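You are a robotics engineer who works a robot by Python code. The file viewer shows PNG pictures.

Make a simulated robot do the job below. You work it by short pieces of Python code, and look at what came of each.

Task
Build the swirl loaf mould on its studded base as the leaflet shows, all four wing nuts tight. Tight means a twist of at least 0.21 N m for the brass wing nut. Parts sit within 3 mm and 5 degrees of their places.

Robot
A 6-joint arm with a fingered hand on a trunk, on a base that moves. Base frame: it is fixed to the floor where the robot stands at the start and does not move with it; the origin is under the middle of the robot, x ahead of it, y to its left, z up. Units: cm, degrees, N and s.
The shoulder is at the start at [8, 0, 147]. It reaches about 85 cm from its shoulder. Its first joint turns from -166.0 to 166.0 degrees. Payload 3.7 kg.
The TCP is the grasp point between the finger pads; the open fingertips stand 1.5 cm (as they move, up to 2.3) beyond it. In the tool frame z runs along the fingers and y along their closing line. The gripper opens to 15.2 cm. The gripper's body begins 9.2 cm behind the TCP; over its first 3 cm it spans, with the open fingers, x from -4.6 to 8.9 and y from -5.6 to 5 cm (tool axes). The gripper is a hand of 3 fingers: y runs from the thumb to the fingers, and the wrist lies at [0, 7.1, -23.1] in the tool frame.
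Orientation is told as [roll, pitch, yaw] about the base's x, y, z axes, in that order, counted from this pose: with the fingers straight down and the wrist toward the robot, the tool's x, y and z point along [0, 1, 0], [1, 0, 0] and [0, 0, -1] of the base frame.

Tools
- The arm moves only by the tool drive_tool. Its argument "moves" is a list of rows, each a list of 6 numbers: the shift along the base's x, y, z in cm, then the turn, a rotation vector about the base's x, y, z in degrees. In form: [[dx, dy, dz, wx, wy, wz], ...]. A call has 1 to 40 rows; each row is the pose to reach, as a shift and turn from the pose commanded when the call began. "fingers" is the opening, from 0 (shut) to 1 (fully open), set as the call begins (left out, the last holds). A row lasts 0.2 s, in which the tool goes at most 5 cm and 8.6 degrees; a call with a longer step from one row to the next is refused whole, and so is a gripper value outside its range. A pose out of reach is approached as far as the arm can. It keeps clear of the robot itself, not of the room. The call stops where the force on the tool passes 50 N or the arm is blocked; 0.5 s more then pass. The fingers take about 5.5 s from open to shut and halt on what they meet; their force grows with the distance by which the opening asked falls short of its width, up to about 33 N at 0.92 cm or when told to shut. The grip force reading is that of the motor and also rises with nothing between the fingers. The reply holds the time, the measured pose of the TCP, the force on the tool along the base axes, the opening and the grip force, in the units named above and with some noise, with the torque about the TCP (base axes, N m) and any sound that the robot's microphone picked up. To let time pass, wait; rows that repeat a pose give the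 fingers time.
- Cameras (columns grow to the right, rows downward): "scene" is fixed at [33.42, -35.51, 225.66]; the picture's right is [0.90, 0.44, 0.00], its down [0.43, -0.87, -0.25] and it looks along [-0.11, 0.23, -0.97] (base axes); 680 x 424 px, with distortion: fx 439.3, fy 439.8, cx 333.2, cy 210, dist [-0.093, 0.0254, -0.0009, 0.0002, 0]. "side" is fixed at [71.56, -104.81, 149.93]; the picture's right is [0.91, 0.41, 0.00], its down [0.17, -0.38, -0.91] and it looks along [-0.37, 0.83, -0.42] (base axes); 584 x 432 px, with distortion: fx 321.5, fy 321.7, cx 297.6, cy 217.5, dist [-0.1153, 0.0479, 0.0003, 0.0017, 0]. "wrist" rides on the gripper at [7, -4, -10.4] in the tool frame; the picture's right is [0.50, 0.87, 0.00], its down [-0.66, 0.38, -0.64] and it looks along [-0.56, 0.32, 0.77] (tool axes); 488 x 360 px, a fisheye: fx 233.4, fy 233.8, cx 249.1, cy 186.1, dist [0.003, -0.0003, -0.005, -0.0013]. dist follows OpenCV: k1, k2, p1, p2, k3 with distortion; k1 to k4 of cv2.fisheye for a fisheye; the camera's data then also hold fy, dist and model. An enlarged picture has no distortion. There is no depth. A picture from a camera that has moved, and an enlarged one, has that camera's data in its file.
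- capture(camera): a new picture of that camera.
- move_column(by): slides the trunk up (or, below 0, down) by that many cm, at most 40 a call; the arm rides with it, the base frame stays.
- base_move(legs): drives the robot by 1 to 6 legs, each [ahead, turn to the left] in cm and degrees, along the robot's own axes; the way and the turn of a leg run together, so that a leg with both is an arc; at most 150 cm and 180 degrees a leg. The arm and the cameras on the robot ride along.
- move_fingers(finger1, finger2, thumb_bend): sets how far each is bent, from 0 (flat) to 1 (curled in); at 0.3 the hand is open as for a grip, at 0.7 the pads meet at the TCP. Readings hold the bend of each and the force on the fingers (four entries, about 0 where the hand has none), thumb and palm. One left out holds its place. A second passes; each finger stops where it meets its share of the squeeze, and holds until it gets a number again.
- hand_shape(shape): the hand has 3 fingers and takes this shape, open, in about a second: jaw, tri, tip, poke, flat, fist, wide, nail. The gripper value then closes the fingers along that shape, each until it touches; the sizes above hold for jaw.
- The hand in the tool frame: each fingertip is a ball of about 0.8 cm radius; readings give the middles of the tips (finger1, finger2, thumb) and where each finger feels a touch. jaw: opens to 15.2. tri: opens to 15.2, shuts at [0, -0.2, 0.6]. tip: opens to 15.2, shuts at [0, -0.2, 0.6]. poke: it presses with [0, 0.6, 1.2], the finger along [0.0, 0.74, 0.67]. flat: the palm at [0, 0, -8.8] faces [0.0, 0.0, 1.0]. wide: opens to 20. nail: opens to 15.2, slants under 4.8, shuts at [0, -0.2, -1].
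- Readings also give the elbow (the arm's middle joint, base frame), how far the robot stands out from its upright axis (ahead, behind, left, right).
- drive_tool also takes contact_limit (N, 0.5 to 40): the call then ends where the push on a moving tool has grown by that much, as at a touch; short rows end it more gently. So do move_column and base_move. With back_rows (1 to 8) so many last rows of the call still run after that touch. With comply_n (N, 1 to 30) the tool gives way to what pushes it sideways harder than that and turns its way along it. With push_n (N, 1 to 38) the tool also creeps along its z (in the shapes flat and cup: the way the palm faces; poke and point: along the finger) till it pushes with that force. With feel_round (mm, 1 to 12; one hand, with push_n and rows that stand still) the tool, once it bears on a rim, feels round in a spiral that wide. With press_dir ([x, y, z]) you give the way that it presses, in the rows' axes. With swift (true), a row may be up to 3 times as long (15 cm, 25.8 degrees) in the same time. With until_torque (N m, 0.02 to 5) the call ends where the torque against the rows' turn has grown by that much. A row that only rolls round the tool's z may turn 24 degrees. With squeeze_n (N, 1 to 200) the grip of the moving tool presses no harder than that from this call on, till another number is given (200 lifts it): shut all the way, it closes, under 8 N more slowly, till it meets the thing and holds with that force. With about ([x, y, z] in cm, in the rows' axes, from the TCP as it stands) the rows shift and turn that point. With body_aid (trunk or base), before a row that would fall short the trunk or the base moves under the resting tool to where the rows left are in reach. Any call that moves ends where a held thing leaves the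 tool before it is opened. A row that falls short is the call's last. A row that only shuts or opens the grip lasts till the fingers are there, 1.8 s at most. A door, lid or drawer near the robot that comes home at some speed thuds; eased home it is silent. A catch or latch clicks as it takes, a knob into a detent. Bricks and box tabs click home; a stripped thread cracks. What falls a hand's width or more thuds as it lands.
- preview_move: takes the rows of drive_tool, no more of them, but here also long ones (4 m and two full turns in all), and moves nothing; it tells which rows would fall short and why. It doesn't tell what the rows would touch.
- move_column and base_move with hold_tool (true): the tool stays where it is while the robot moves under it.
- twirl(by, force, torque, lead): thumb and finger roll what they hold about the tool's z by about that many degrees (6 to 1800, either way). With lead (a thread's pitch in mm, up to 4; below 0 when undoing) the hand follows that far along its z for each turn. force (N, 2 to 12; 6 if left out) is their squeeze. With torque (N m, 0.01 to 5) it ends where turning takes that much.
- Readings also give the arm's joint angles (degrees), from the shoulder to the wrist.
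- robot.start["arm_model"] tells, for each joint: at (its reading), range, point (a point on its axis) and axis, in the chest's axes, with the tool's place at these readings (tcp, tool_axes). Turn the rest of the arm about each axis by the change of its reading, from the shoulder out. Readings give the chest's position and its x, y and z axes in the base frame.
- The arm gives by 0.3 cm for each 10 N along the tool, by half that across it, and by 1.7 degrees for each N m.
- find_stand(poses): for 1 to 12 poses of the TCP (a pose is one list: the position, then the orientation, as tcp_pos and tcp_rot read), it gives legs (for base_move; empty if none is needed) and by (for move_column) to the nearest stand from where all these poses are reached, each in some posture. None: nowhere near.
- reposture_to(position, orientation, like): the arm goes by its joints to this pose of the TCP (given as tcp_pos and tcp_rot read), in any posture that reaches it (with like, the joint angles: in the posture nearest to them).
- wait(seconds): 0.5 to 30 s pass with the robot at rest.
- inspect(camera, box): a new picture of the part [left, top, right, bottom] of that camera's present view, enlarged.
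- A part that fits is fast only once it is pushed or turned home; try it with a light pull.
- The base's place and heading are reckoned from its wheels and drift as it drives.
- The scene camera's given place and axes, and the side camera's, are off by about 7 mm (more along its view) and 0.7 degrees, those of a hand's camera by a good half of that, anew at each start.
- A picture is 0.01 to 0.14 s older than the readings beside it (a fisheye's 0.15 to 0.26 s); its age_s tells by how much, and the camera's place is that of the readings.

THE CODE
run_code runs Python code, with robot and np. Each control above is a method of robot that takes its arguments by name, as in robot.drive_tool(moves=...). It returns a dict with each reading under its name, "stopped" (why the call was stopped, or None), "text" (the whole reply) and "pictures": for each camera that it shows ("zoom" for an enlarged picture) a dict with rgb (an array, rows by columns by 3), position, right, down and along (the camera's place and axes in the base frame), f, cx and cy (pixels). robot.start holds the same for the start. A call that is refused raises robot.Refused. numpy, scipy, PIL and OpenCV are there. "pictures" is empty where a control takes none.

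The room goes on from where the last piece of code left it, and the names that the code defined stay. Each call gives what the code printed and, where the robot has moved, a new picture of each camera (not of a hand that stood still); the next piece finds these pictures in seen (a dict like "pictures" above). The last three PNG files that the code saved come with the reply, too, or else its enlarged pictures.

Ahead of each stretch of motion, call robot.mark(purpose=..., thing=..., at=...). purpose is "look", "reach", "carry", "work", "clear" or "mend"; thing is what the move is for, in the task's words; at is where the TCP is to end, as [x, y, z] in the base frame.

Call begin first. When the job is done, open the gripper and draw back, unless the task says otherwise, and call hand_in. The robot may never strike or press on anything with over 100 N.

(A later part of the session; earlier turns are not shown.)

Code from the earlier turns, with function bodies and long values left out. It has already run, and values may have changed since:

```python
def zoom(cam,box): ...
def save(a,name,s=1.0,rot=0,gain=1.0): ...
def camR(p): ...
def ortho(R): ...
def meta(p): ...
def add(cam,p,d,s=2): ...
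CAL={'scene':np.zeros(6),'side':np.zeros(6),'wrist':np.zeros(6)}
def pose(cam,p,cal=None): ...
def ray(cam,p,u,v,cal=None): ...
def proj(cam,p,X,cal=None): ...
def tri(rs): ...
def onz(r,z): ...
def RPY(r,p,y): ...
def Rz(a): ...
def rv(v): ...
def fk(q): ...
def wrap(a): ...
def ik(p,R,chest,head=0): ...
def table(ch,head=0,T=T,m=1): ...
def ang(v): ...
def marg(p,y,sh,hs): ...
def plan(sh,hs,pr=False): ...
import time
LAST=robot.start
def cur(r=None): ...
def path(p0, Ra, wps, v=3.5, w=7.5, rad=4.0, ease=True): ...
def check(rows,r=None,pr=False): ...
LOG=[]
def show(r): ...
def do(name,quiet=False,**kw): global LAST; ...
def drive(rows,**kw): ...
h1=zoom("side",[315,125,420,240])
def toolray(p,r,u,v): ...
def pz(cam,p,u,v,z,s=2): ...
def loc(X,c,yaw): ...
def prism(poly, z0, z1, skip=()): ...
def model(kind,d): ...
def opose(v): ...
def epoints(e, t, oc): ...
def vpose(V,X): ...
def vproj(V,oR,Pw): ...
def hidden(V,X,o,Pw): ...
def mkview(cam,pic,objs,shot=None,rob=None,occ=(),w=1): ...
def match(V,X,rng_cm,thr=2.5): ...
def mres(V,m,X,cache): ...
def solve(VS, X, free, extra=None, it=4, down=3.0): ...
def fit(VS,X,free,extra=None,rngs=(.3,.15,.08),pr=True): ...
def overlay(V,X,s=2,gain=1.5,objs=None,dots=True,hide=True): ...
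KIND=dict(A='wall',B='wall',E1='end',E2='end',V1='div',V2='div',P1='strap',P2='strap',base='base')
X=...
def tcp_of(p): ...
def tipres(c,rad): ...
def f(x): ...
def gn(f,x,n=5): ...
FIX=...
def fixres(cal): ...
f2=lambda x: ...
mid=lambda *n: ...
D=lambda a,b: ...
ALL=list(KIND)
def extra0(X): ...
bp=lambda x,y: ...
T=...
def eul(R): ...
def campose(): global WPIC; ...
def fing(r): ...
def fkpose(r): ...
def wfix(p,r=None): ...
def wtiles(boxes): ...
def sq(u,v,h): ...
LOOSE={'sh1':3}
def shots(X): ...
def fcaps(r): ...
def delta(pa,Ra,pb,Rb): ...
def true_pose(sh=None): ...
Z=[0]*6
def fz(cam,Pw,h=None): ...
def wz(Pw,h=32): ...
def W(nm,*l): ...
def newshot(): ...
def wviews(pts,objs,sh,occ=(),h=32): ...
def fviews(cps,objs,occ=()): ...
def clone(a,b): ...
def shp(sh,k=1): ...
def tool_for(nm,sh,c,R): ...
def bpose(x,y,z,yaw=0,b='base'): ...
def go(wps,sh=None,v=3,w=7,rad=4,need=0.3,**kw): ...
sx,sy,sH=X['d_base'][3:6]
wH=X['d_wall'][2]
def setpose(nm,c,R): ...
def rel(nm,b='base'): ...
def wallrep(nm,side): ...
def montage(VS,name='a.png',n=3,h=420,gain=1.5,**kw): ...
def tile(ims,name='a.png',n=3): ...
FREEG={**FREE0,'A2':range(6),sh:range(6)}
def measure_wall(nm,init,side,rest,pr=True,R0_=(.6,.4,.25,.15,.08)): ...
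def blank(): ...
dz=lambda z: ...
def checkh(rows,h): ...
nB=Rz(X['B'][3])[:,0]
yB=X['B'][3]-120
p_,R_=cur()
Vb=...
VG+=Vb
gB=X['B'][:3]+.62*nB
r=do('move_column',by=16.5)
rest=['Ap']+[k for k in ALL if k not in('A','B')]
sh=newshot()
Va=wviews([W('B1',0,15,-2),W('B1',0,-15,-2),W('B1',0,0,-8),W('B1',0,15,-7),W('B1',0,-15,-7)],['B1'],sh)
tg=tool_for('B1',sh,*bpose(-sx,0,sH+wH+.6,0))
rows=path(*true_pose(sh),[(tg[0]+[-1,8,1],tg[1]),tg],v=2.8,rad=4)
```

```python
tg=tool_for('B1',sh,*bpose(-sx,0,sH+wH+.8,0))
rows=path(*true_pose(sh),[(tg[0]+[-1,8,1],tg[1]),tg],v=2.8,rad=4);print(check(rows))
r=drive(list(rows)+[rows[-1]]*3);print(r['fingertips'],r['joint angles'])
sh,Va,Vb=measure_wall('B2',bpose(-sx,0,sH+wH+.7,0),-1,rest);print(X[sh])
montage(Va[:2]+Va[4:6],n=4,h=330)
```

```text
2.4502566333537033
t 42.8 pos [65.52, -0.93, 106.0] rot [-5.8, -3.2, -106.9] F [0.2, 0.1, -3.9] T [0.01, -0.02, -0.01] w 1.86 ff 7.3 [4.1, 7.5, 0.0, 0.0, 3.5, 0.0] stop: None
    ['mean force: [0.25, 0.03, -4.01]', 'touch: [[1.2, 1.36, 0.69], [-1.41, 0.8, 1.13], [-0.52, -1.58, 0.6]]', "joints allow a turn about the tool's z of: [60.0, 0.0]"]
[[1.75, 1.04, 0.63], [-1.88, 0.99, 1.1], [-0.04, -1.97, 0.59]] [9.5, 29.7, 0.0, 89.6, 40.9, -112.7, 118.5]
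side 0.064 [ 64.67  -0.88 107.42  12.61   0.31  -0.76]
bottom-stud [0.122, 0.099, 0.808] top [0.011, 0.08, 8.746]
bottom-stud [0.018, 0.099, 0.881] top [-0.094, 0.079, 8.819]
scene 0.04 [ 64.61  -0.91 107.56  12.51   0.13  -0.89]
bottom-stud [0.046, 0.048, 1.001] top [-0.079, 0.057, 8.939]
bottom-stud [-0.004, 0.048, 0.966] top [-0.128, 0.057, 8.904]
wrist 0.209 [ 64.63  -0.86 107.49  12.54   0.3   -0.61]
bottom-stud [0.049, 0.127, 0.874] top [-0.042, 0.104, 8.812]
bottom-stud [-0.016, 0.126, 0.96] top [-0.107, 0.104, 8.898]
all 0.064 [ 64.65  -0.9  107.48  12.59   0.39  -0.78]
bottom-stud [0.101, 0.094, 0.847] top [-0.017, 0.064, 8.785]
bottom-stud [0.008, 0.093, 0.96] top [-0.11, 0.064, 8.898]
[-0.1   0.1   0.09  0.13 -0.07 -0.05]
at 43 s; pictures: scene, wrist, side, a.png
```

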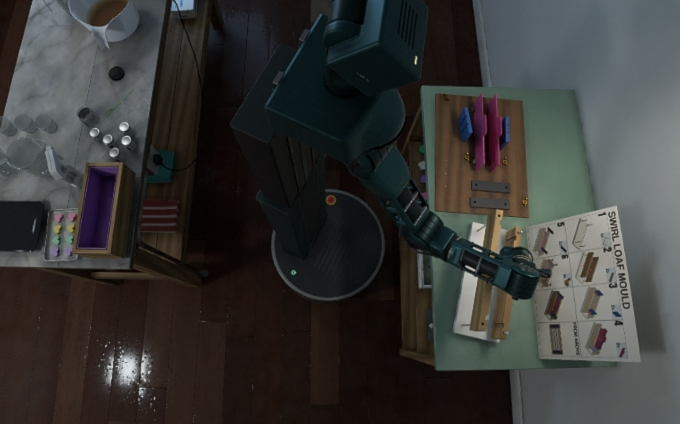

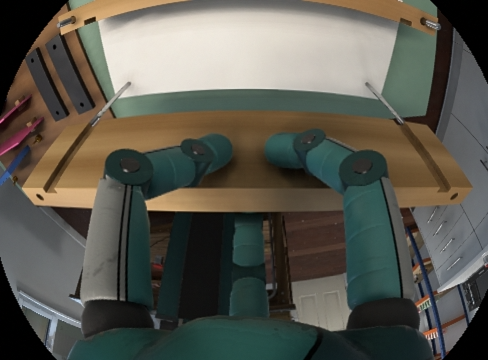

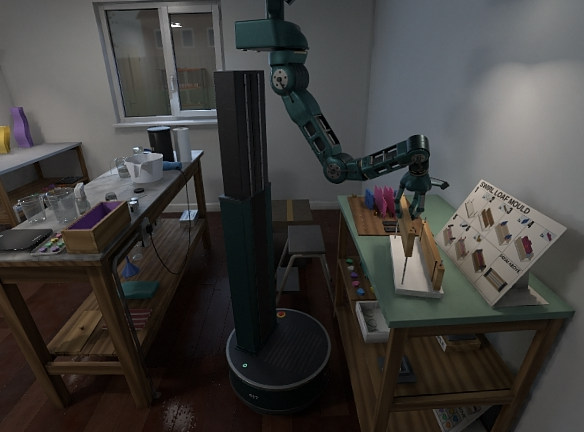

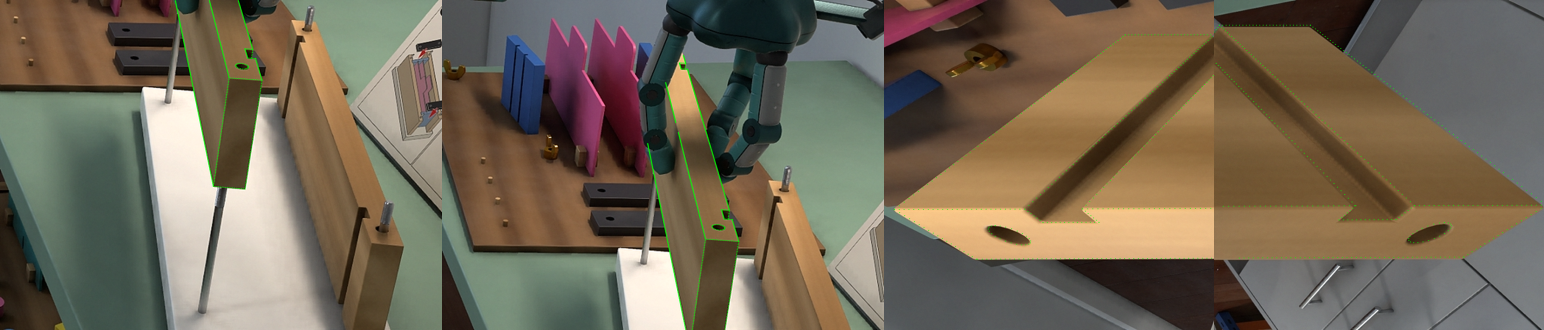

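```python
t1=tool_for('B2',sh,*bpose(-sx,0.03,sH+wH+.3,0));d=delta(*true_pose(sh),*t1);print(d)
rows=[d*.6,d]+[d+dz(-z) for z in (.1,.25,.45,.7,1.0,1.3)];print(check(rows))
r=drive(rows,contact_limit=5)
sh,Va,Vb=measure_wall('B3',bpose(-sx,0,sH+wH-1,0),-1,rest,R0_=(.5,.3,.15,.08))
c,R=rel('B3')
if r['stopped'] is None and c[2]<sH+wH-.7 and abs(R[2,1])<.012:
    rem=c[2]-wH
    rows=[dz(-z) for z in list(np.arange(.5,rem-.4,.5))+[rem-.2,rem,rem+.12]];print(check(rows))
    r=drive(rows,contact_limit=6)
    sh,Va,Vb=measure_wall('Bp',bpose(-sx,0,wH,0),-1,rest,R0_=(.3,.15,.08));print(X[sh])
blank()
```

```text
[ 0.07 -0.03 -0.71 -0.39  0.79 -0.17]
2.7720137363876916
t 44.8 pos [65.63, -1.04, 104.06] rot [-6.2, -3.8, -107.3] F [0.4, -0.1, -3.6] T [0.01, -0.01, 0.02] w 1.86 ff 7.5 [4.4, 7.7, 0.1, 0.0, 3.2, 0.1] stop: None
    ['touch: [[1.24, 1.37, 0.79], [-1.42, 0.83, 1.1], [-0.56, -1.61, 0.57]]', "joints allow a turn about the tool's z of: [60.0, -10.0]"]
side 0.064 [ 64.82  -1.02 105.48  12.31   0.09   0.11]
bottom-stud [0.036, -0.074, -1.131] top [0.048, -0.09, 6.808]
bottom-stud [0.093, -0.074, -1.071] top [0.105, -0.09, 6.868]
scene 0.04 [ 64.77  -1.01 105.6   12.23  -0.06   0.01]
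bottom-stud [-0.03, -0.079, -0.96] top [-0.026, -0.071, 6.979]
bottom-stud [0.074, -0.079, -0.991] top [0.077, -0.071, 6.948]
wrist 0.209 [ 64.77  -0.99 105.61  12.2    0.08   0.2 ]
bottom-stud [-0.053, -0.035, -1.0] top [-0.028, -0.052, 6.939]
bottom-stud [0.065, -0.035, -0.935] top [0.091, -0.053, 7.004]
all 0.064 [ 64.77  -1.   105.61  12.25   0.07   0.06]
bottom-stud [-0.02, -0.053, -0.993] top [-0.013, -0.064, 6.946]
bottom-stud [0.072, -0.053, -0.951] top [0.079, -0.064, 6.988]
5.7713267536335735
t 49.6 pos [65.61, -1.1, 94.98] rot [-6.3, -4.0, -107.4] F [-0.6, 0.3, -1.9] T [0.0, 0.01, 0.03] w 1.81 ff 7.9 [4.7, 8.3, 0.1, 0.0, 3.5, 0.0] stop: stopped in row 20: the force on the tool changed by as much as was asked; the commanded pose now lies on the row's line, as far along as the tool got
    ['touch: [[1.15, 1.28, 0.8], [-1.39, 0.83, 1.12], [-0.52, -1.56, 0.65]]', "joints allow a turn about the tool's z of: [60.0, -70.0]", "stopped in row 20: the force on the tool changed by as much as was asked; the commanded pose now lies on the row's line, as far along as the tool got"]
side 0.095 [64.75 -0.76 96.31 12.21  0.2  -0.05]
bottom-stud [0.019, 0.203, -10.315] top [0.006, 0.177, -2.376]
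bottom-stud [0.133, 0.202, -10.217] top [0.119, 0.177, -2.279]
scene 0.07 [64.73 -1.01 96.52 12.06 -0.18 -0.07]
bottom-stud [-0.106, -0.089, -10.005] top [-0.11, -0.063, -2.066]
bottom-stud [0.087, -0.089, -10.104] top [0.084, -0.064, -2.166]
wrist 0.207 [64.75 -1.02 96.46 12.16 -0.01  0.12]
bottom-stud [-0.078, -0.07, -10.119] top [-0.062, -0.072, -2.18]
bottom-stud [0.063, -0.07, -10.112] top [0.079, -0.072, -2.173]
all 0.095 [64.75 -1.02 96.46 12.16  0.03  0.11]
bottom-stud [-0.068, -0.066, -10.135] top [-0.054, -0.073, -2.196]
bottom-stud [0.068, -0.066, -10.107] top [0.082, -0.074, -2.168]
[-0.06  0.14  0.    0.1   0.    0.09]
at 50 s; pictures: scene, wrist, side, a.png
```

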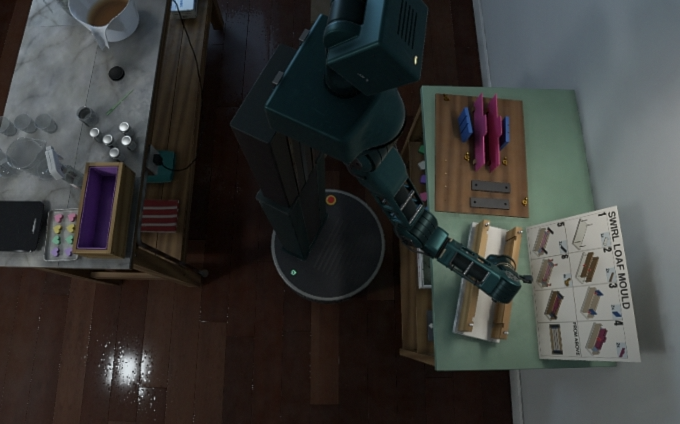

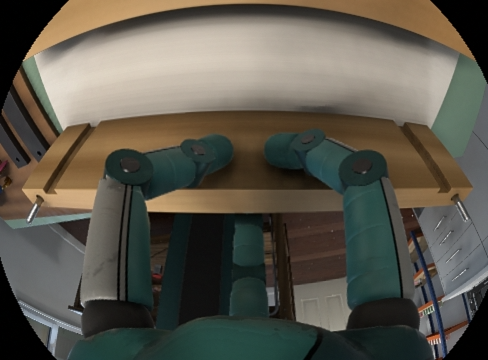

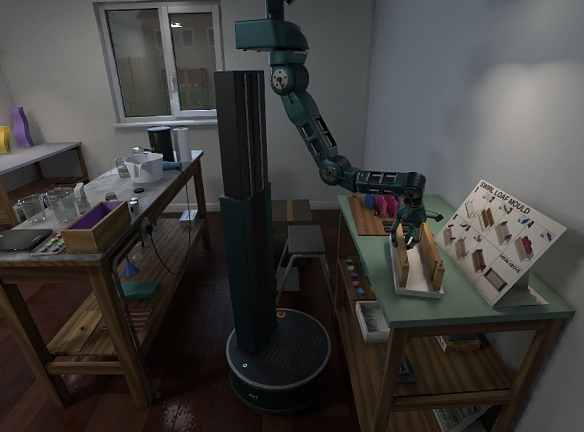

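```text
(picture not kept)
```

```python
for k in CAL: CAL[k]=X['cam_'+k]
a,R=cur();wp=wfix(WPIC)
for rr,uvs in ((8.37,[(82,158),(97,108)]),(4.34,[(94.5,160),(160,132)]),(3.23,[(113,164),(178,141)]),(2.14,[(129,167),(193,147)])):
    out=[]
    for uv in uvs:
        o,d=ray('wrist',wp,*uv);o,d=R.T@(o-a),R.T@d;out.append((o+d*(0.97-o[0])/d[0])[1:])
    print(rr,out)
a,R=cur(LOG[1][1]);a=a+X['sh1'][:3];u=R@[-.866,.5,0];nn=np.cross(u,R[:,2]);nn*=-np.sign(nn[1])
for uv,off in (((456,373),.95),((463,432),.95),((482,456),0),((500,295),0)):
    o,d=ray('side',h1,uv[0]/2-.25,uv[1]/2-.25);x=o+d*((a+nn*off-o)@nn)/(d@nn)-a;print(x@u,x@R[:,2])
save(fz('side',LAST['tcp_pos'])['rgb'],'a.png',2,0,2)
```

```text
8.37 [array([-6.92, -4.82]), array([-8.15, -1.75])]
4.34 [array([-6.49, -4.67]), array([-5.  , -1.52])]
3.23 [array([-5.84, -4.48]), array([-4.1, -1.6])]
2.14 [array([-5.28, -4.3 ]), array([-3.39, -1.55])]
6.908133385326161 -4.959102187360224
6.2791840339606 -1.3896866934344545
4.919562771508677 0.412677390330509
4.538597552513758 -9.2955285893805
at 50 s; pictures: a.png
```

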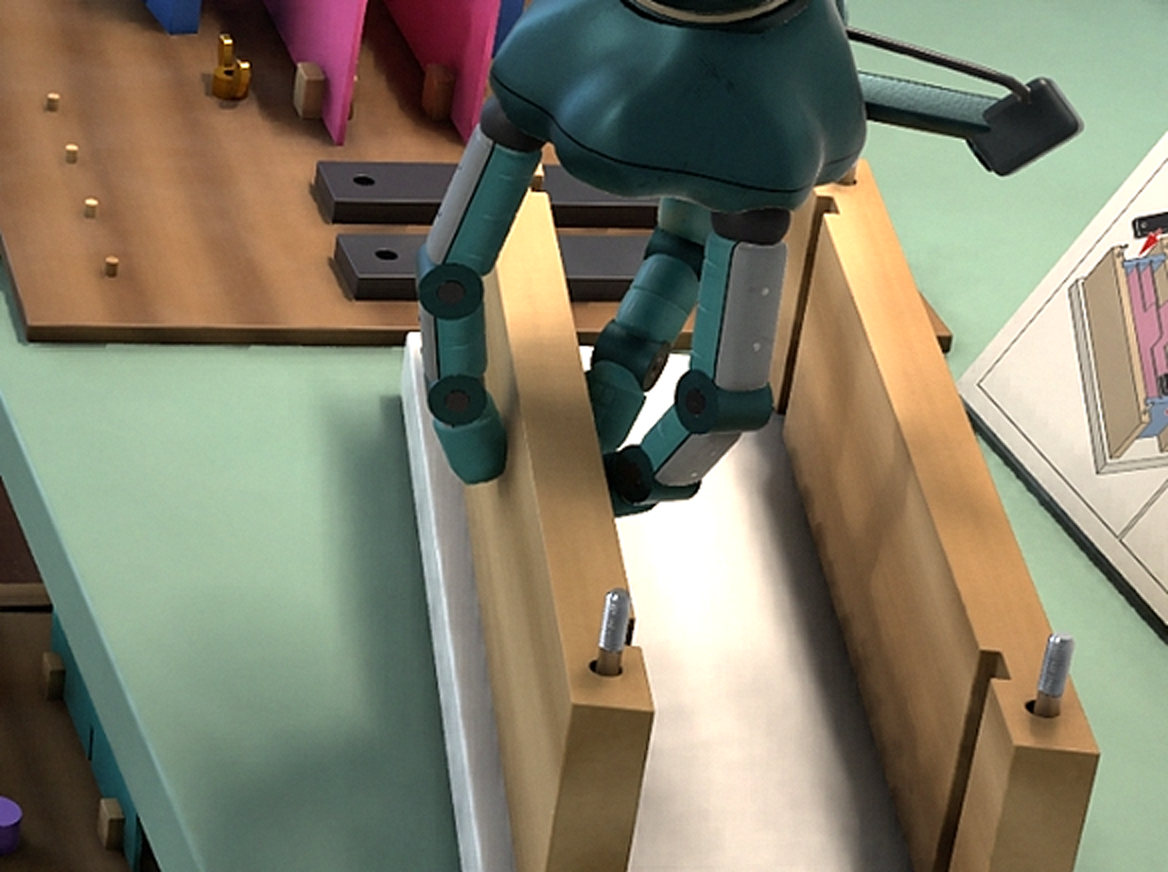

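```python
FD=[np.array([.866,.5,0]),np.array([-.866,.5,0]),np.array([0,-1.,0])]
def fpts(p,R,rs,tz=.6):
    out=[];z=np.array([0,0,1.]);g=[0,.87,2.14,3.2,4.3,8.4]
    for u,rr in zip(FD,rs):
        j=[u*3.9-z*9.2,u*np.interp(rr,g,[4,4.5,5.25,5.84,6.4,7])-z*4.5,u*np.interp(rr,g,[1.4,2.2,3.35,4.25,5.3,8.3])-z*1.5,u*rr+z*tz]
        out.append(np.vstack([np.linspace(j[i],j[i+1],14) for i in range(3)])@R.T+p)
    return out
def clear(p,R,rs,objs,rad=.93):
    res={}
    for nm in objs:
        c,Ro=opose(X[nm]);_,B=model(KIND[nm],X['d_'+KIND[nm]]);ds=[]
        for P_ in fpts(np.array(p),R,rs):
            L=(P_-c)@Ro;ds.append(round(float(min(np.linalg.norm(np.maximum(np.maximum(np.array(lo)-L,L-np.array(hi)),0),axis=1).min() for lo,hi in B)-rad),2))
        res[nm]=ds
    return res
bend=lambda r:.7-.4*fing(r)
eT,eH=X['d_end'][1:3];gy=(X['d_wall'][5]+X['d_wall'][6])/2
for nm,nb,yaw,pl in (('E1','V1',X['E1'][3]-240,(0,-gy,eH+.08,90)),('E2','V2',X['E2'][3]-60,(0,gy,eH+.08,-90))):
    R=RPY(0,0,yaw);n=R@FD[0]
    for dep in (1.0,1.3):
      for rp in (2.2,2.6,3.0):
        off=-(rp/2-.8-eT/2) # plate centre along n from the axis
        g=X[nm][:3]-off*n+[0,0,.6-dep];rs=off+eT/2+.8
        c1,R1=bpose(*pl);c0,Ro=opose(X[nm]);dR=R1@Ro.T;gp=c1+dR@(g-c0)
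        print(nm,dep,rp,round(rs,2),g,clear(g,R,[rs+.4,rp+.7,rp+.7],[nm,nb]),clear(gp,dR@R,[rs,rp,rp],['base','Ap','Bp']))
    for h in (147.5,140,135,128,125,122):
        so=[ik(x,y,np.array([14.1,0.05,h])) for x,y in ((g,R),(g+[0,0,12],R),(gp+[0,0,10.8],dR@R),(gp+[0,0,8.6],dR@R),(gp,dR@R))];print(h,[round(s_[0][0]) if s_ else None for s_ in so])
```

```text
E1 1.0 2.2 1.68 [43.54 45.67 94.36] {'E1': [0.27, 0.22, 0.22], 'V1': [-0.0, 5.24, 6.0]} {'base': [4.06, 3.31, 3.31], 'Ap': [3.2, 5.11, 0.62], 'Bp': [3.33, 0.72, 5.22]}
E1 1.0 2.6 1.48 [43.71 45.77 94.36] {'E1': [0.27, 0.22, 0.22], 'V1': [-0.05, 5.18, 6.06]} {'base': [4.06, 3.13, 3.13], 'Ap': [3.2, 5.45, 0.35], 'Bp': [3.33, 0.44, 5.57]}
E1 1.0 3.0 1.28 [43.88 45.87 94.36] {'E1': [0.27, 0.22, 0.22], 'V1': [-0.1, 5.13, 6.11]} {'base': [4.06, 2.96, 2.96], 'Ap': [3.2, 5.8, 0.06], 'Bp': [3.33, 0.16, 5.91]}
E1 1.3 2.2 1.68 [43.54 45.67 94.06] {'E1': [0.27, 0.22, 0.22], 'V1': [-0.16, 5.23, 5.99]} {'base': [4.06, 3.31, 3.31], 'Ap': [3.2, 5.11, 0.49], 'Bp': [3.33, 0.58, 5.22]}
E1 1.3 2.6 1.48 [43.71 45.77 94.06] {'E1': [0.27, 0.22, 0.22], 'V1': [-0.21, 5.17, 6.05]} {'base': [4.06, 3.13, 3.13], 'Ap': [3.2, 5.45, 0.22], 'Bp': [3.33, 0.32, 5.57]}
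E1 1.3 3.0 1.28 [43.88 45.87 94.06] {'E1': [0.27, 0.22, 0.22], 'V1': [-0.27, 5.12, 6.1]} {'base': [4.06, 2.96, 2.96], 'Ap': [3.2, 5.8, -0.06], 'Bp': [3.33, 0.04, 5.91]}
147.5 [29, 8, 22, 26, 40]
140 [14, -1, 12, 15, 27]
135 [7, -6, 6, 9, 20]
128 [-1, -12, 0, 2, 11]
125 [-4, -13, -3, -1, 7]
122 [-7, -15, -5, -3, 4]
E2 1.0 2.2 1.68 [56.51 48.67 94.36] {'E2': [0.27, 0.22, 0.22], 'V2': [3.91, -0.48, -0.24]} {'base': [4.95, 0.45, 0.45], 'Ap': [3.23, 5.14, 0.65], 'Bp': [3.21, 0.6, 5.1]}
E2 1.0 2.6 1.48 [56.7  48.74 94.36] {'E2': [0.27, 0.22, 0.22], 'V2': [3.91, -0.29, -0.06]} {'base': [4.95, 0.22, 0.22], 'Ap': [3.23, 5.49, 0.38], 'Bp': [3.21, 0.33, 5.45]}
E2 1.0 3.0 1.28 [56.88 48.81 94.36] {'E2': [0.27, 0.22, 0.22], 'V2': [3.91, -0.11, 0.12]} {'base': [4.95, -0.01, -0.01], 'Ap': [3.23, 5.83, 0.09], 'Bp': [3.21, 0.04, 5.79]}
E2 1.3 2.2 1.68 [56.51 48.67 94.06] {'E2': [0.27, 0.22, 0.22], 'V2': [3.92, -0.47, -0.24]} {'base': [4.95, 0.34, 0.34], 'Ap': [3.23, 5.14, 0.52], 'Bp': [3.21, 0.47, 5.1]}
E2 1.3 2.6 1.48 [56.7  48.74 94.06] {'E2': [0.27, 0.22, 0.22], 'V2': [3.92, -0.29, -0.06]} {'base': [4.95, 0.11, 0.11], 'Ap': [3.23, 5.49, 0.25], 'Bp': [3.21, 0.2, 5.45]}
E2 1.3 3.0 1.28 [56.88 48.81 94.06] {'E2': [0.27, 0.22, 0.22], 'V2': [3.92, -0.1, 0.13]} {'base': [4.95, -0.12, -0.12], 'Ap': [3.23, 5.83, -0.03], 'Bp': [3.21, -0.08, 5.79]}
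147.5 [None, None, 17, 18, 24]
140 [None, None, 12, 14, 19]
135 [None, 15, 5, 9, 16]
128 [None, 8, -4, -1, 11]
125 [17, 7, -8, -5, 7]
122 [13, 6, -11, -9, 2]
at 50 s; pictures: none, as the robot has not moved
```

```python
robot.mark(purpose='carry',thing='second side wall',at=[65.5,-1.0,95.0])
Rb=opose(X['base'])[1]
r=drive([np.r_[Rb@[-.09,.1,0],0,0,.26]])
p_,R_=cur()
robot.mark(purpose='clear',thing='second side wall',at=[*p_[:2],100])
r=drive([Z],fingers=fing(3.0))
r=go([(p_+[0,0,4.0],R_)],v=2.5)
yE=X['E1'][3]-240;RE=RPY(0,0,yE);nE=RE@FD[0];gE=X['E1'][:3]-.575*nE+[0,0,-.4]
robot.mark(purpose='reach',thing='first blue end',at=list(gE))
r=go([(p_+[-3,4,7.5],RPY(0,0,-98)),(gE+[2,-8,7],RPY(0,0,yE-8)),(gE+[0,0,2.8],RE)],v=4,w=8,fingers=fing(2.3))
rest=['Ap','Bp']+[k for k in ALL if k not in('A','B')]
sh=newshot()
Vb=wviews([W('E1',0,4,-1),W('E1',0,-4,-1),W('E1',0,4,-7),W('E1',0,-4,-7),W('V1',0,-12,-3),W('P2',-5,0,0)],rest,sh)
_=fit(Vb,X,{sh:range(6)},shp(sh,2),rngs=(.4,.25,.15,.08));montage(Vb[:4],n=4,h=350)
```

```text
t 50.0 pos [65.54, -1.01, 94.96] rot [-6.3, -3.8, -107.0] F [-0.3, -0.5, -0.7] T [-0.02, 0.0, 0.0] w 1.81 ff 8.2 [3.5, 8.0, 0.0, 0.1, 4.6, 0.1] stop: None
    ['touch: [[1.18, 1.31, 0.65], [-1.36, 0.83, 1.09], [-0.53, -1.62, 0.59]]', "joints allow a turn about the tool's z of: [60.0, -70.0]"]
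t 51.5 pos [65.44, -0.93, 94.83] rot [-6.3, -3.8, -106.9] F [-0.4, -0.6, -0.1] T [-0.02, 0.0, 0.03] w 4.43 ff 0.0 [0.0, 0.1, 0.0, 0.1, 0.0, 0.0] stop: None
    ['mean force: [0.43, -0.36, 0.16]', "joints allow a turn about the tool's z of: [60.0, -70.0]"]
rows 4 margin 12.3
t 52.6 pos [65.57, -1.1, 98.89] rot [-6.3, -3.7, -106.9] F [-0.3, -0.6, 0.4] T [0.01, 0.02, 0.02] w 4.34 ff 0.2 [0.1, 0.0, 0.0, 0.0, 0.1, 0.0] stop: None
    ["joints allow a turn about the tool's z of: [60.0, -20.0]"]
rows 16 margin 2.7
t 56.2 pos [43.14, 45.6, 97.29] rot [-0.2, -0.2, -29.7] F [0.3, -0.3, 0.8] T [0.0, 0.01, -0.04] w 2.77 ff 0.1 [0.0, 0.1, 0.0, 0.1, 0.0, 0.1] stop: None
    ["joints allow a turn about the tool's z of: [70.0, -30.0]"]
sh14 [0.177, -0.044, 0.061, -0.119, 0.083, 0.062] +- [0.019, 0.013, 0.024, 0.046, 0.062, 0.022]
[('wr', 32, 0.67), ('wr', 110, 0.7), ('wr', 37, 0.44), ('wr', 98, 0.41), ('wr', 74, 0.4), ('wr', 65, 0.39)]
at 56 s; pictures: scene, wrist, side, a.png
```

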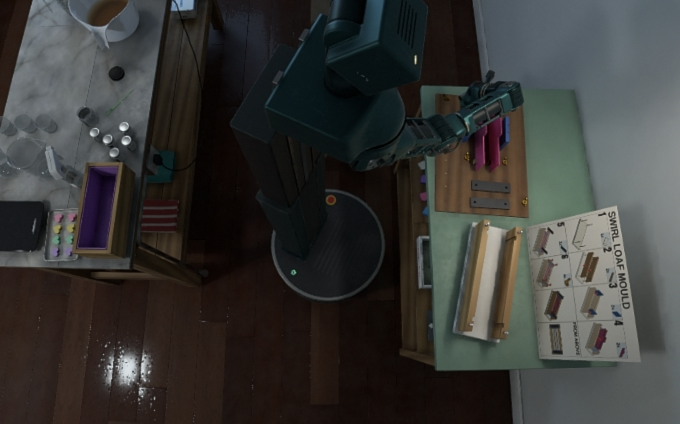

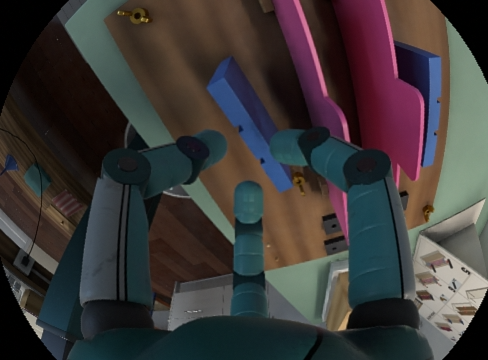

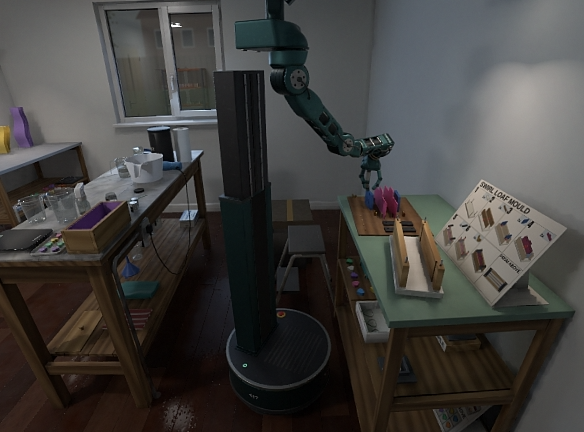

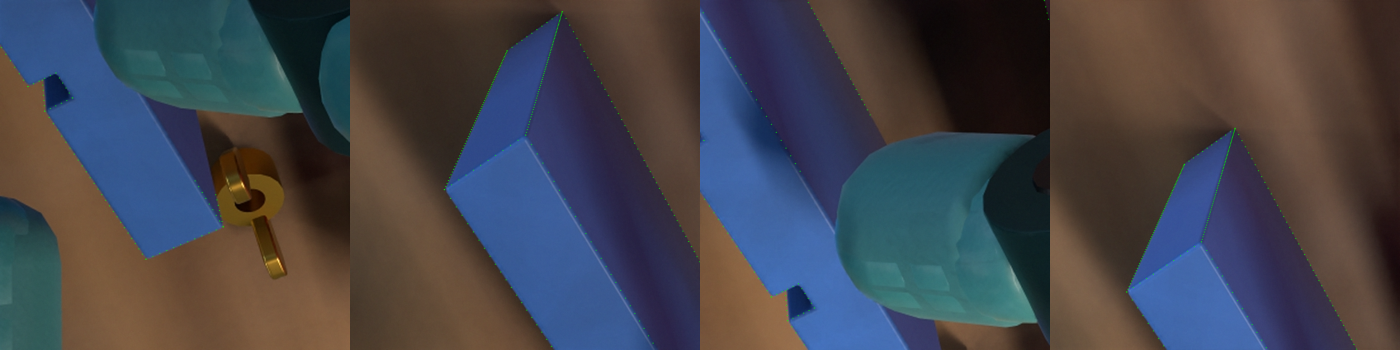

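```python
Vb+=wviews([W('E2',0,3,0),W('V2',0,0,2),W('V1',0,8,0)],rest,sh)
for V in Vb: V['objs']=[k for k in V['objs'] if k not in('Ap','Bp','base')]
NUTV=[mkview('wrist',wz(T['n1']),[],sh,LAST),mkview('wrist',wz(T['n2']),[],sh,LAST)]
VG+=Vb;FREEG[sh]=range(6);LOOSE[sh]=1.5
for V in VG:
    if 'A2' in V['objs']: V['objs'].remove('A2');V['occ'].append('A2')
    if 'Ap' in V['objs']: V['objs'].remove('Ap');V['occ'].append('Ap')
FREEG.pop('A2',None);LOOSE['sh1']=4
for k in [k for k in X if k.startswith('sh') and k not in FREEG]: LOOSE[k]=100
FIX=[f_ if f_[4]>.2 else f_[:4]+(.2,) for f_ in FIX]
fit(VG,X,FREEG,extra0,rngs=(.06,.06),pr=False)
for k in FREEG: 
    if k[:2] in('sh','ca','d_','ba','E1'): print(k,X[k].round(3).tolist())
gE=X['E1'][:3]-.575*nE+[0,0,-.45];print(clear(gE,RE,[2.3]*3,['E1','V1']))
r=go([([*gE[:2],96.4],RE),(gE,RE)],sh,v=1.2,rad=.4)
r=do('move_fingers',finger1=0.70,thumb_bend=0.635,finger2=0.635);print(r['fingertips'],r['bend']);blank()
```

```text
cam_scene [-1.354, -0.948, 0.354, 0.755, 0.568, -0.284]
cam_side [-0.226, -0.101, 1.074, -0.123, 0.223, 0.297]
cam_wrist [-0.05, 0.167, 0.387, -0.276, 0.275, 0.286]
sh1 [0.309, 0.133, -0.158, 0.036, 0.219, 0.071]
d_wall [34.066, 1.967, 7.935, 15.265, 0.384, 12.695, 14.013, 0.49]
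d_end [9.222, 1.181, 7.949, 1.182, 1.619, 0.4]
d_div [26.154, 0.286, 7.731, 3.5, 2.702]
d_strap [13.144, 3.362, 0.964, 5.185, 0.406]
d_base [14.299, 35.842, 2.271, 5.186, 15.265, 10.223, 0.273, 0.197]
E1 [43.658, 45.794, 94.665, 210.834, 0.0, 0.0]
base [69.737, 0.131, 88.302, 12.492, 0.0, 0.0]
sh2 [0.105, 0.013, 0.063, -0.023, -0.13, 0.035]
sh4 [-0.049, 0.011, 0.025, 0.076, 0.106, 0.092]
sh9 [0.042, 0.054, 0.011, -0.044, -0.1, 0.045]
sh14 [0.039, -0.04, 0.01, -0.113, 0.055, 0.052]
{'E1': [0.2, 0.21, 0.2], 'V1': [0.1, 5.31, 5.91]}
rows 5 margin 21.7
t 57.7 pos [43.32, 45.51, 94.19] rot [0.1, 0.0, -29.3] F [-0.3, 0.9, -0.3] T [-0.02, 0.02, -0.01] w 2.77 ff 0.0 [0.0, 0.1, 0.1, 0.1, 0.1, 0.0] stop: None
    ["joints allow a turn about the tool's z of: [80.0, -20.0]"]
t 58.8 pos [43.33, 45.51, 94.24] rot [0.2, -0.1, -29.3] F [0.9, 0.3, 1.6] T [0.05, -0.03, -0.02] w 1.56 ff 12.2 [12.8, 5.5, 0.1, 0.0, 6.7, 0.0] stop: None
    ['mean force: [0.59, 0.37, 1.12]', 'touch: [[0.6, 0.33, 0.87], [-1.55, 1.38, 0.64], [0.52, -1.91, 0.58]]']
[[1.04, 0.66, 0.87], [-2.03, 1.1, 0.66], [-0.04, -2.29, 0.54]] [0.67, 0.62, 0.63]
at 59 s; pictures: scene, wrist, side, a.png
```

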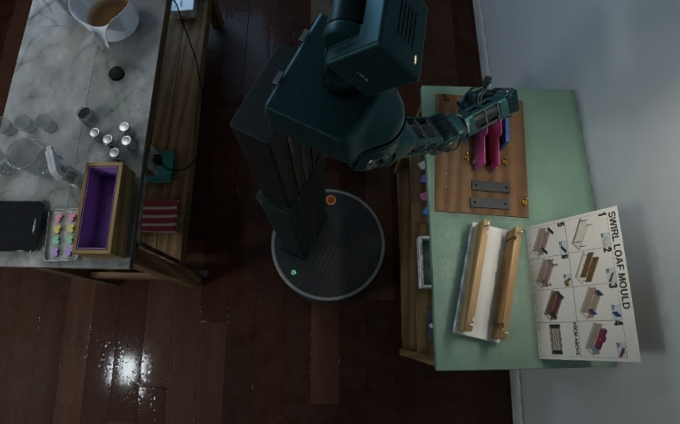

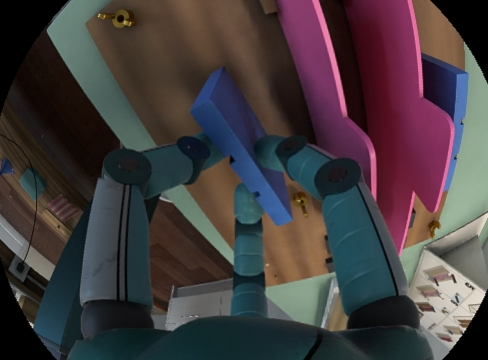

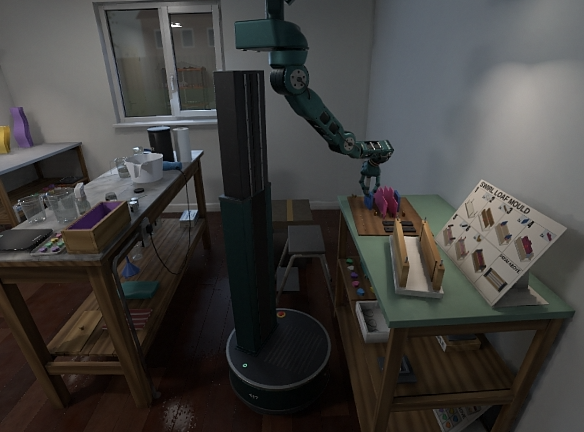

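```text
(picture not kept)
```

```python
sx,sy,sH=X['d_base'][3:6];wH=X['d_wall'][2];eT,eH=X['d_end'][1:3];gy=(X['d_wall'][5]+X['d_wall'][6])/2
# the mould as it stands, while the arm is out of the way
setpose('Ap',*bpose(sx,0,wH+.05,180));setpose('Bp',*bpose(-sx,0,wH+.05,0));clone('base','base1')
Vm=fviews([('side',W('base',0,-14,6)),('side',W('base',0,13,6)),('scene',W('base',0,13,7)),('scene',W('base',0,-13,7))],['base1','Ap','Bp'])
_=fit(Vm,X,{'base1':[0,1,3],'Ap':range(4),'Bp':range(4)},None,rngs=(.25,.15,.08))
for k in('Ap','Bp'): c,R=rel(k,'base1');print(k,c.round(3).tolist(),ang(R[:,0]))
p_,R_=cur();tg=tool_for('E1',None,*bpose(0,-gy,wH+eH+.9,90));print(tg[0],eul(tg[1]))
wps=[(p_+[-.5,-.5,10],RPY(0,0,-33)),([56,22,107.5],RPY(0,0,-100)),([66,2,107],RPY(0,0,-130)),tg]
rows=path(p_,R_,wps,v=3.2,w=7,rad=4);m=check(rows);print(len(rows),m)
if m>1:
    robot.mark(purpose='carry',thing='first blue end',at=list(tg[0]-[0,0,8.8]))
    r=drive(list(rows)+[rows[-1]]*2);print(r['fingertips'])
blank()
```

```text
base1 [69.786, 0.147, 88.302, 12.463, 0.0, 0.0] +- [0.006, 0.006, 0.027]
Ap [74.744, 1.317, 96.331, -167.589, 0.0, 0.0] +- [0.004, 0.007, 0.01, 0.014]
Bp [64.693, -0.983, 96.32, 12.235, 0.0, 0.0] +- [0.004, 0.008, 0.012, 0.015]
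[('si', 770, 0.48), ('si', 658, 0.28), ('sc', 452, 0.59), ('sc', 538, 0.58)]
Ap [5.094, 0.072, 8.029] 179.947889333007
Bp [-5.217, -0.005, 8.018] -0.22826202187693886
[ 72.46 -12.51 104.66] [   0.2    -0.1  -137.64]
26 10.079571616670833
t 64.5 pos [72.38, -12.54, 104.69] rot [0.1, 0.0, -137.4] F [-0.2, 0.1, -0.3] T [-0.01, -0.01, 0.01] w 1.55 ff 11.5 [11.4, 5.4, 0.0, 0.1, 6.1, 0.1] stop: None
    ['mean force: [0.04, 0.08, -0.67]', 'touch: [[0.64, 0.33, 0.84], [-1.36, 1.43, 0.75], [0.47, -1.88, 0.76]]', "joints allow a turn about the tool's z of: [50.0, -60.0]"]
[[1.09, 0.57, 0.88], [-2.03, 1.1, 0.66], [-0.04, -2.29, 0.54]]
at 65 s; pictures: scene, wrist, side, a.png
```

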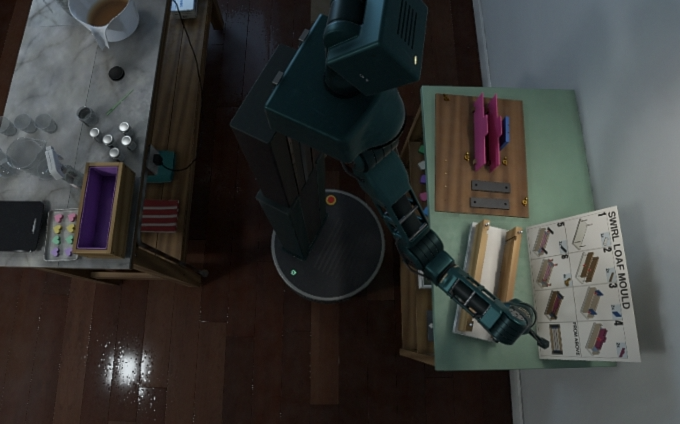

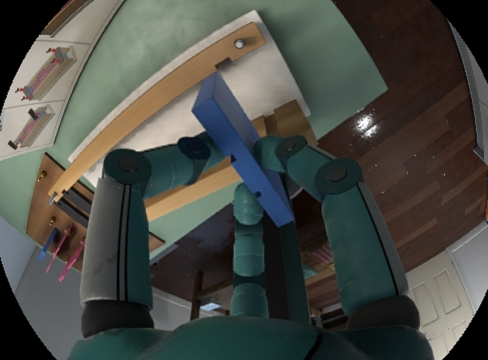

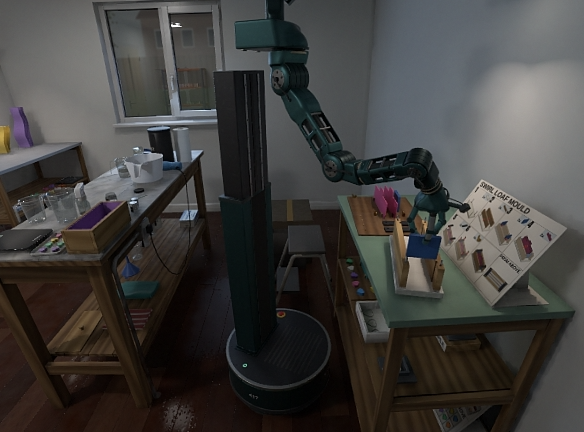

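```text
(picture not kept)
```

```python
def groove(end):
    gx=X['d_wall'][1]/2-X['d_wall'][7]
    a=W('Ap',gx,-end*gy,0);b=W('Bp',gx,end*gy,0);return (a+b)/2,ang(a-b),np.linalg.norm(a-b)
def epose(end,h):
    c,y,_=groove(end);return c+[0,0,h+eH],Rz(y-90*end)
def endrep(nm,end):
    c,y,g=groove(end);l=X['d_end'][0]/2
    L=lambda *p:(Rz(-y)@(W(nm,*p)-c)).round(3).tolist()
    print(' gap/2',round(g/2,3),'bottom',L(0,l,-eH),L(0,-l,-eH),'top mid',L(0,0,0))
def measure_end(nm,init,end,R0_=(.6,.4,.25,.15,.08,.05),occ=()):
    sh=newshot();KIND[nm]='end';setpose(nm,*init);fixd=['Ap','Bp','base1']
    Vw=wviews([W(nm,0,4,-1),W(nm,0,-4,-1),W(nm,0,4.5,-7.5),W(nm,0,-4.5,-7.5)],[nm],sh,fixd)
    Vf=fviews([('side',W(nm,0,0,-7)),('scene',W(nm,0,0,-7))],[nm],fixd+list(occ))
    fit(Vw,X,{nm:range(6)},None,rngs=R0_,pr=False)
    Vb=wviews([W('base',sx,end*14.5,8),W('base',-sx,end*14.5,8),W('base',sx,end*5,8),W('base',-sx,end*5,8),W('base',0,end*17,0)],fixd,sh,[nm]+list(occ))
    c0,Ro=opose(X[nm]);fit(Vb,X,{sh:range(6)},shp(sh),rngs=(.3,.15,.08),pr=False)
    o=Vb[0]['pic']['position'];dR=rv(X[sh][3:]);setpose(nm,o+X[sh][:3]+dR@(c0-o),dR@Ro)
    print('wrist',X[sh]);endrep(nm,end)
    for V in Vf: V['objs']=[nm]+fixd;V['occ']=list(occ)
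    old={k:X[k].copy() for k in('Ap','Bp')}
    ex=lambda X:np.r_[shp(sh)(X),np.concatenate([(X[k]-old[k])[:4]/[.04,.04,.02,.1] for k in old])]
    fit(Vw+Vf+Vb,X,{nm:range(6),sh:range(6),'Ap':range(4),'Bp':range(4)},ex,rngs=(.12,.07,.05),pr=False);print('all',X[sh]);endrep(nm,end)
    return sh,Vw,Vf,Vb
sh,Vw,Vf,Vb=measure_end('E1a',epose(-1,.9),-1)
montage(Vw[1:]+Vb[:1]+Vf,n=4,h=380)
```

```text
wrist [-0.12  0.09 -0.09  0.19  0.1   0.06]
 gap/2 4.682 bottom [-4.612, 0.596, 0.807] [4.607, 0.411, 0.972] top mid [-0.149, 0.281, 8.834]
all [-0.08  0.11 -0.09  0.15  0.17  0.04]
 gap/2 4.691 bottom [-4.713, 0.892, 0.814] [4.507, 0.677, 0.89] top mid [-0.18, 0.296, 8.786]
at 65 s; pictures: a.png
```

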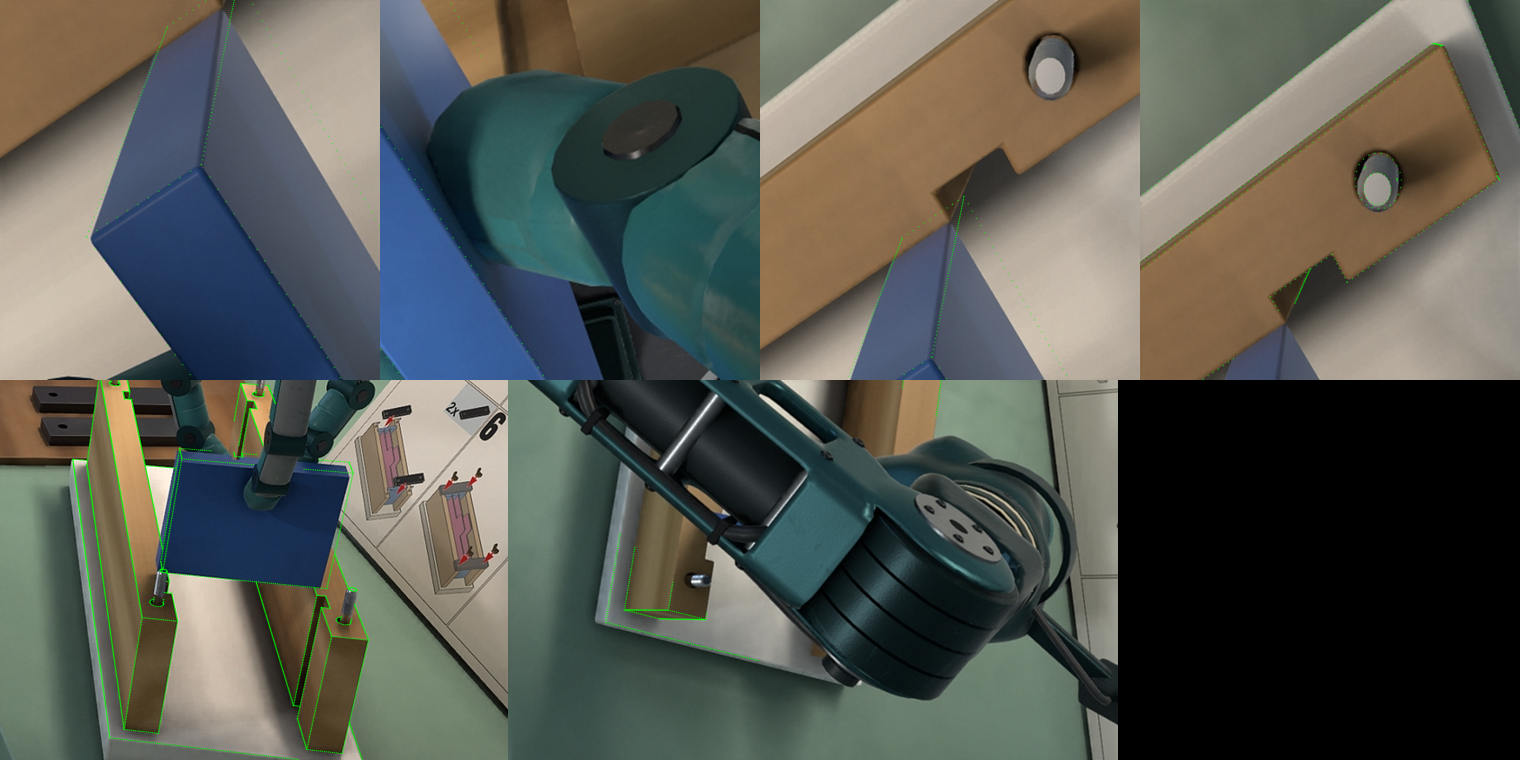

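```python
def score(VS,nm):
    s_=0
    for V in VS:
        match(V,X,.05)
        for m in V['M']:
            if m['nm']==nm: s_+=(np.abs(mres(V,m,X,{})*m['sig']/m['ppc'])<.025).sum()
    return int(s_)
def multi(VS,nm,inits,rngs=(.4,.25,.15,.08,.05),idx=range(6),extra=None):
    VV=[dict(V,objs=[nm],occ=[k for k in V['objs']+V['occ'] if k!=nm],M=[]) for V in VS];res=[]
    for c,R in inits:
        setpose(nm,c,R);fit(VV,X,{nm:idx},extra,rngs=rngs,pr=False);res.append((score(VV,nm),X[nm].copy()))
    res.sort(key=lambda x:-x[0]);X[nm]=res[0][1].copy();print('scores',[x[0] for x in res],X[nm])
def tilts(c,R,dep,angs,shifts=(0,)):
    out=[]
    for s_ in shifts:
        for a_ in angs:
            pv=c+R@[0,0,-dep];dR=rv(R[:,1]*a_);out.append((pv+dR@(c-pv)+R[:,0]*s_,dR@R))
    return out
def refine_end(nm,sh,VS,end):
    old={k:X[k].copy() for k in('Ap','Bp')}
    ex=lambda X:np.r_[shp(sh)(X),np.concatenate([(X[k]-old[k])[:4]/[.04,.04,.02,.1] for k in old])]
    fit(VS,X,{nm:range(6),sh:range(6),'Ap':range(4),'Bp':range(4)},ex,rngs=(.08,.05),pr=False);print('all',X[sh]);endrep(nm,end)
t=time.time();multi(Vw+Vf[:1],'E1a',tilts(*epose(-1,.8),1.2,(0,-3,-6),(0,.3)));print(time.time()-t);endrep('E1a',-1)
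refine_end('E1a',sh,Vw+Vf[:1]+Vb,-1)
montage([Vw[0],Vw[1],Vw[3],Vf[0]],n=4,h=380)
```

```text
scores [399, 399, 328, 226, 226, 115] [ 72.2  -12.55 104.83 102.17   5.73   1.6 ]
2.1468183994293213
 gap/2 4.691 bottom [-4.939, 1.285, 0.65] [4.282, 1.132, 0.592] top mid [-0.293, 0.385, 8.527]
all [-0.1   0.11 -0.12  0.16  0.13  0.04]
 gap/2 4.689 bottom [-4.943, 1.269, 0.667] [4.277, 1.118, 0.61] top mid [-0.298, 0.365, 8.544]
at 65 s; pictures: a.png
```

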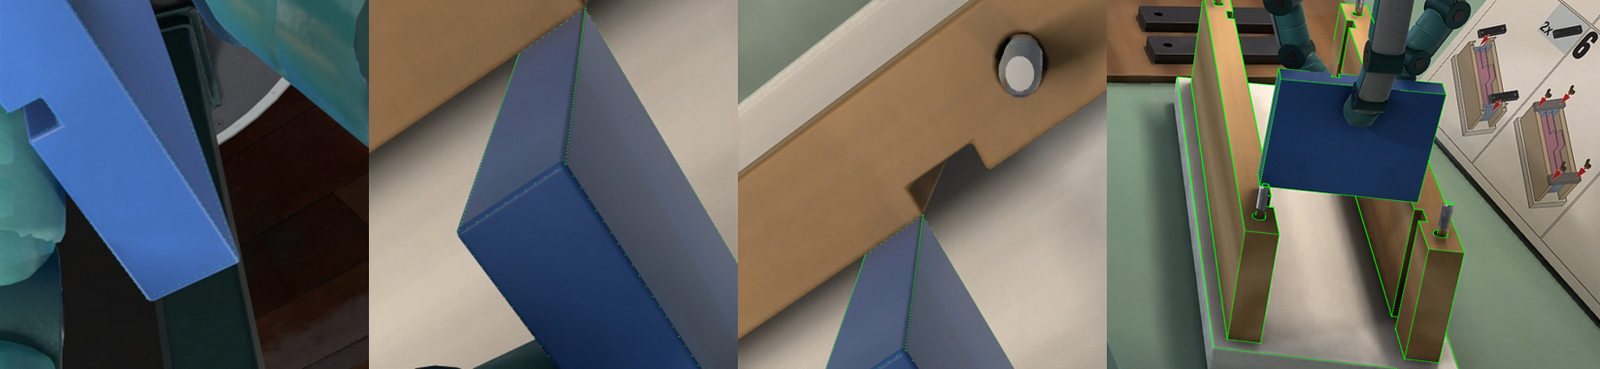

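```python
def measure_end(nm,inits,end,occ=(),scene=True):
    sh=newshot();KIND[nm]='end';setpose(nm,*inits[0]);fixd=['Ap','Bp','base1']
    Vb=wviews([W('base',sx,end*14.5,8),W('base',-sx,end*14.5,8),W('base',sx,end*5,8),W('base',-sx,end*5,8),W('base',0,end*17,0)],fixd,sh,[nm]+list(occ))
    fit(Vb,X,{sh:range(6)},shp(sh),rngs=(.3,.15,.08),pr=False)
    Vw=wviews([W(nm,0,4,-1),W(nm,0,-4,-1),W(nm,0,4.5,-7.5),W(nm,0,-4.5,-7.5)],[nm],sh,fixd)
    Vf=fviews([('side',W(nm,0,0,-5))]+([('scene',W(nm,0,0,-5))] if scene else []),[nm]+fixd,list(occ))
    multi(Vw+Vf,nm,inits);refine_end(nm,sh,Vw+Vf+Vb,end)
    return sh,Vw,Vf,Vb
tg=tool_for('E1a',sh,*epose(-1,.35))
rows=path(*true_pose(sh),[tg],v=.6,w=2.5);r=drive(list(rows)+[rows[-1]])
sh,Vw,Vf,Vb=measure_end('E1b',tilts(*epose(-1,.35),1.2,(0,-1.5)),-1,scene=False)
montage([Vw[1],Vw[3],Vf[0]],n=4,h=380)
```

```text
t 66.1 pos [72.83, -12.97, 104.42] rot [5.6, -2.7, -136.3] F [-0.4, -0.7, -0.3] T [-0.01, -0.01, 0.01] w 1.55 ff 11.4 [11.4, 5.3, 0.0, 0.1, 6.1, 0.1] stop: None
    ['touch: [[0.55, 0.31, 0.83], [-1.44, 1.44, 0.74], [0.44, -1.93, 0.77]]', "joints allow a turn about the tool's z of: [50.0, -60.0]"]
scores [390, 390] [ 72.65 -12.92 104.59 103.53   0.    -0.11]
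all [-0.13  0.16 -0.12  0.1   0.06  0.13]
 gap/2 4.688 bottom [-4.545, -0.127, 0.347] [4.677, -0.067, 0.369] top mid [0.047, -0.105, 8.307]
at 66 s; pictures: scene, wrist, side, a.png
```

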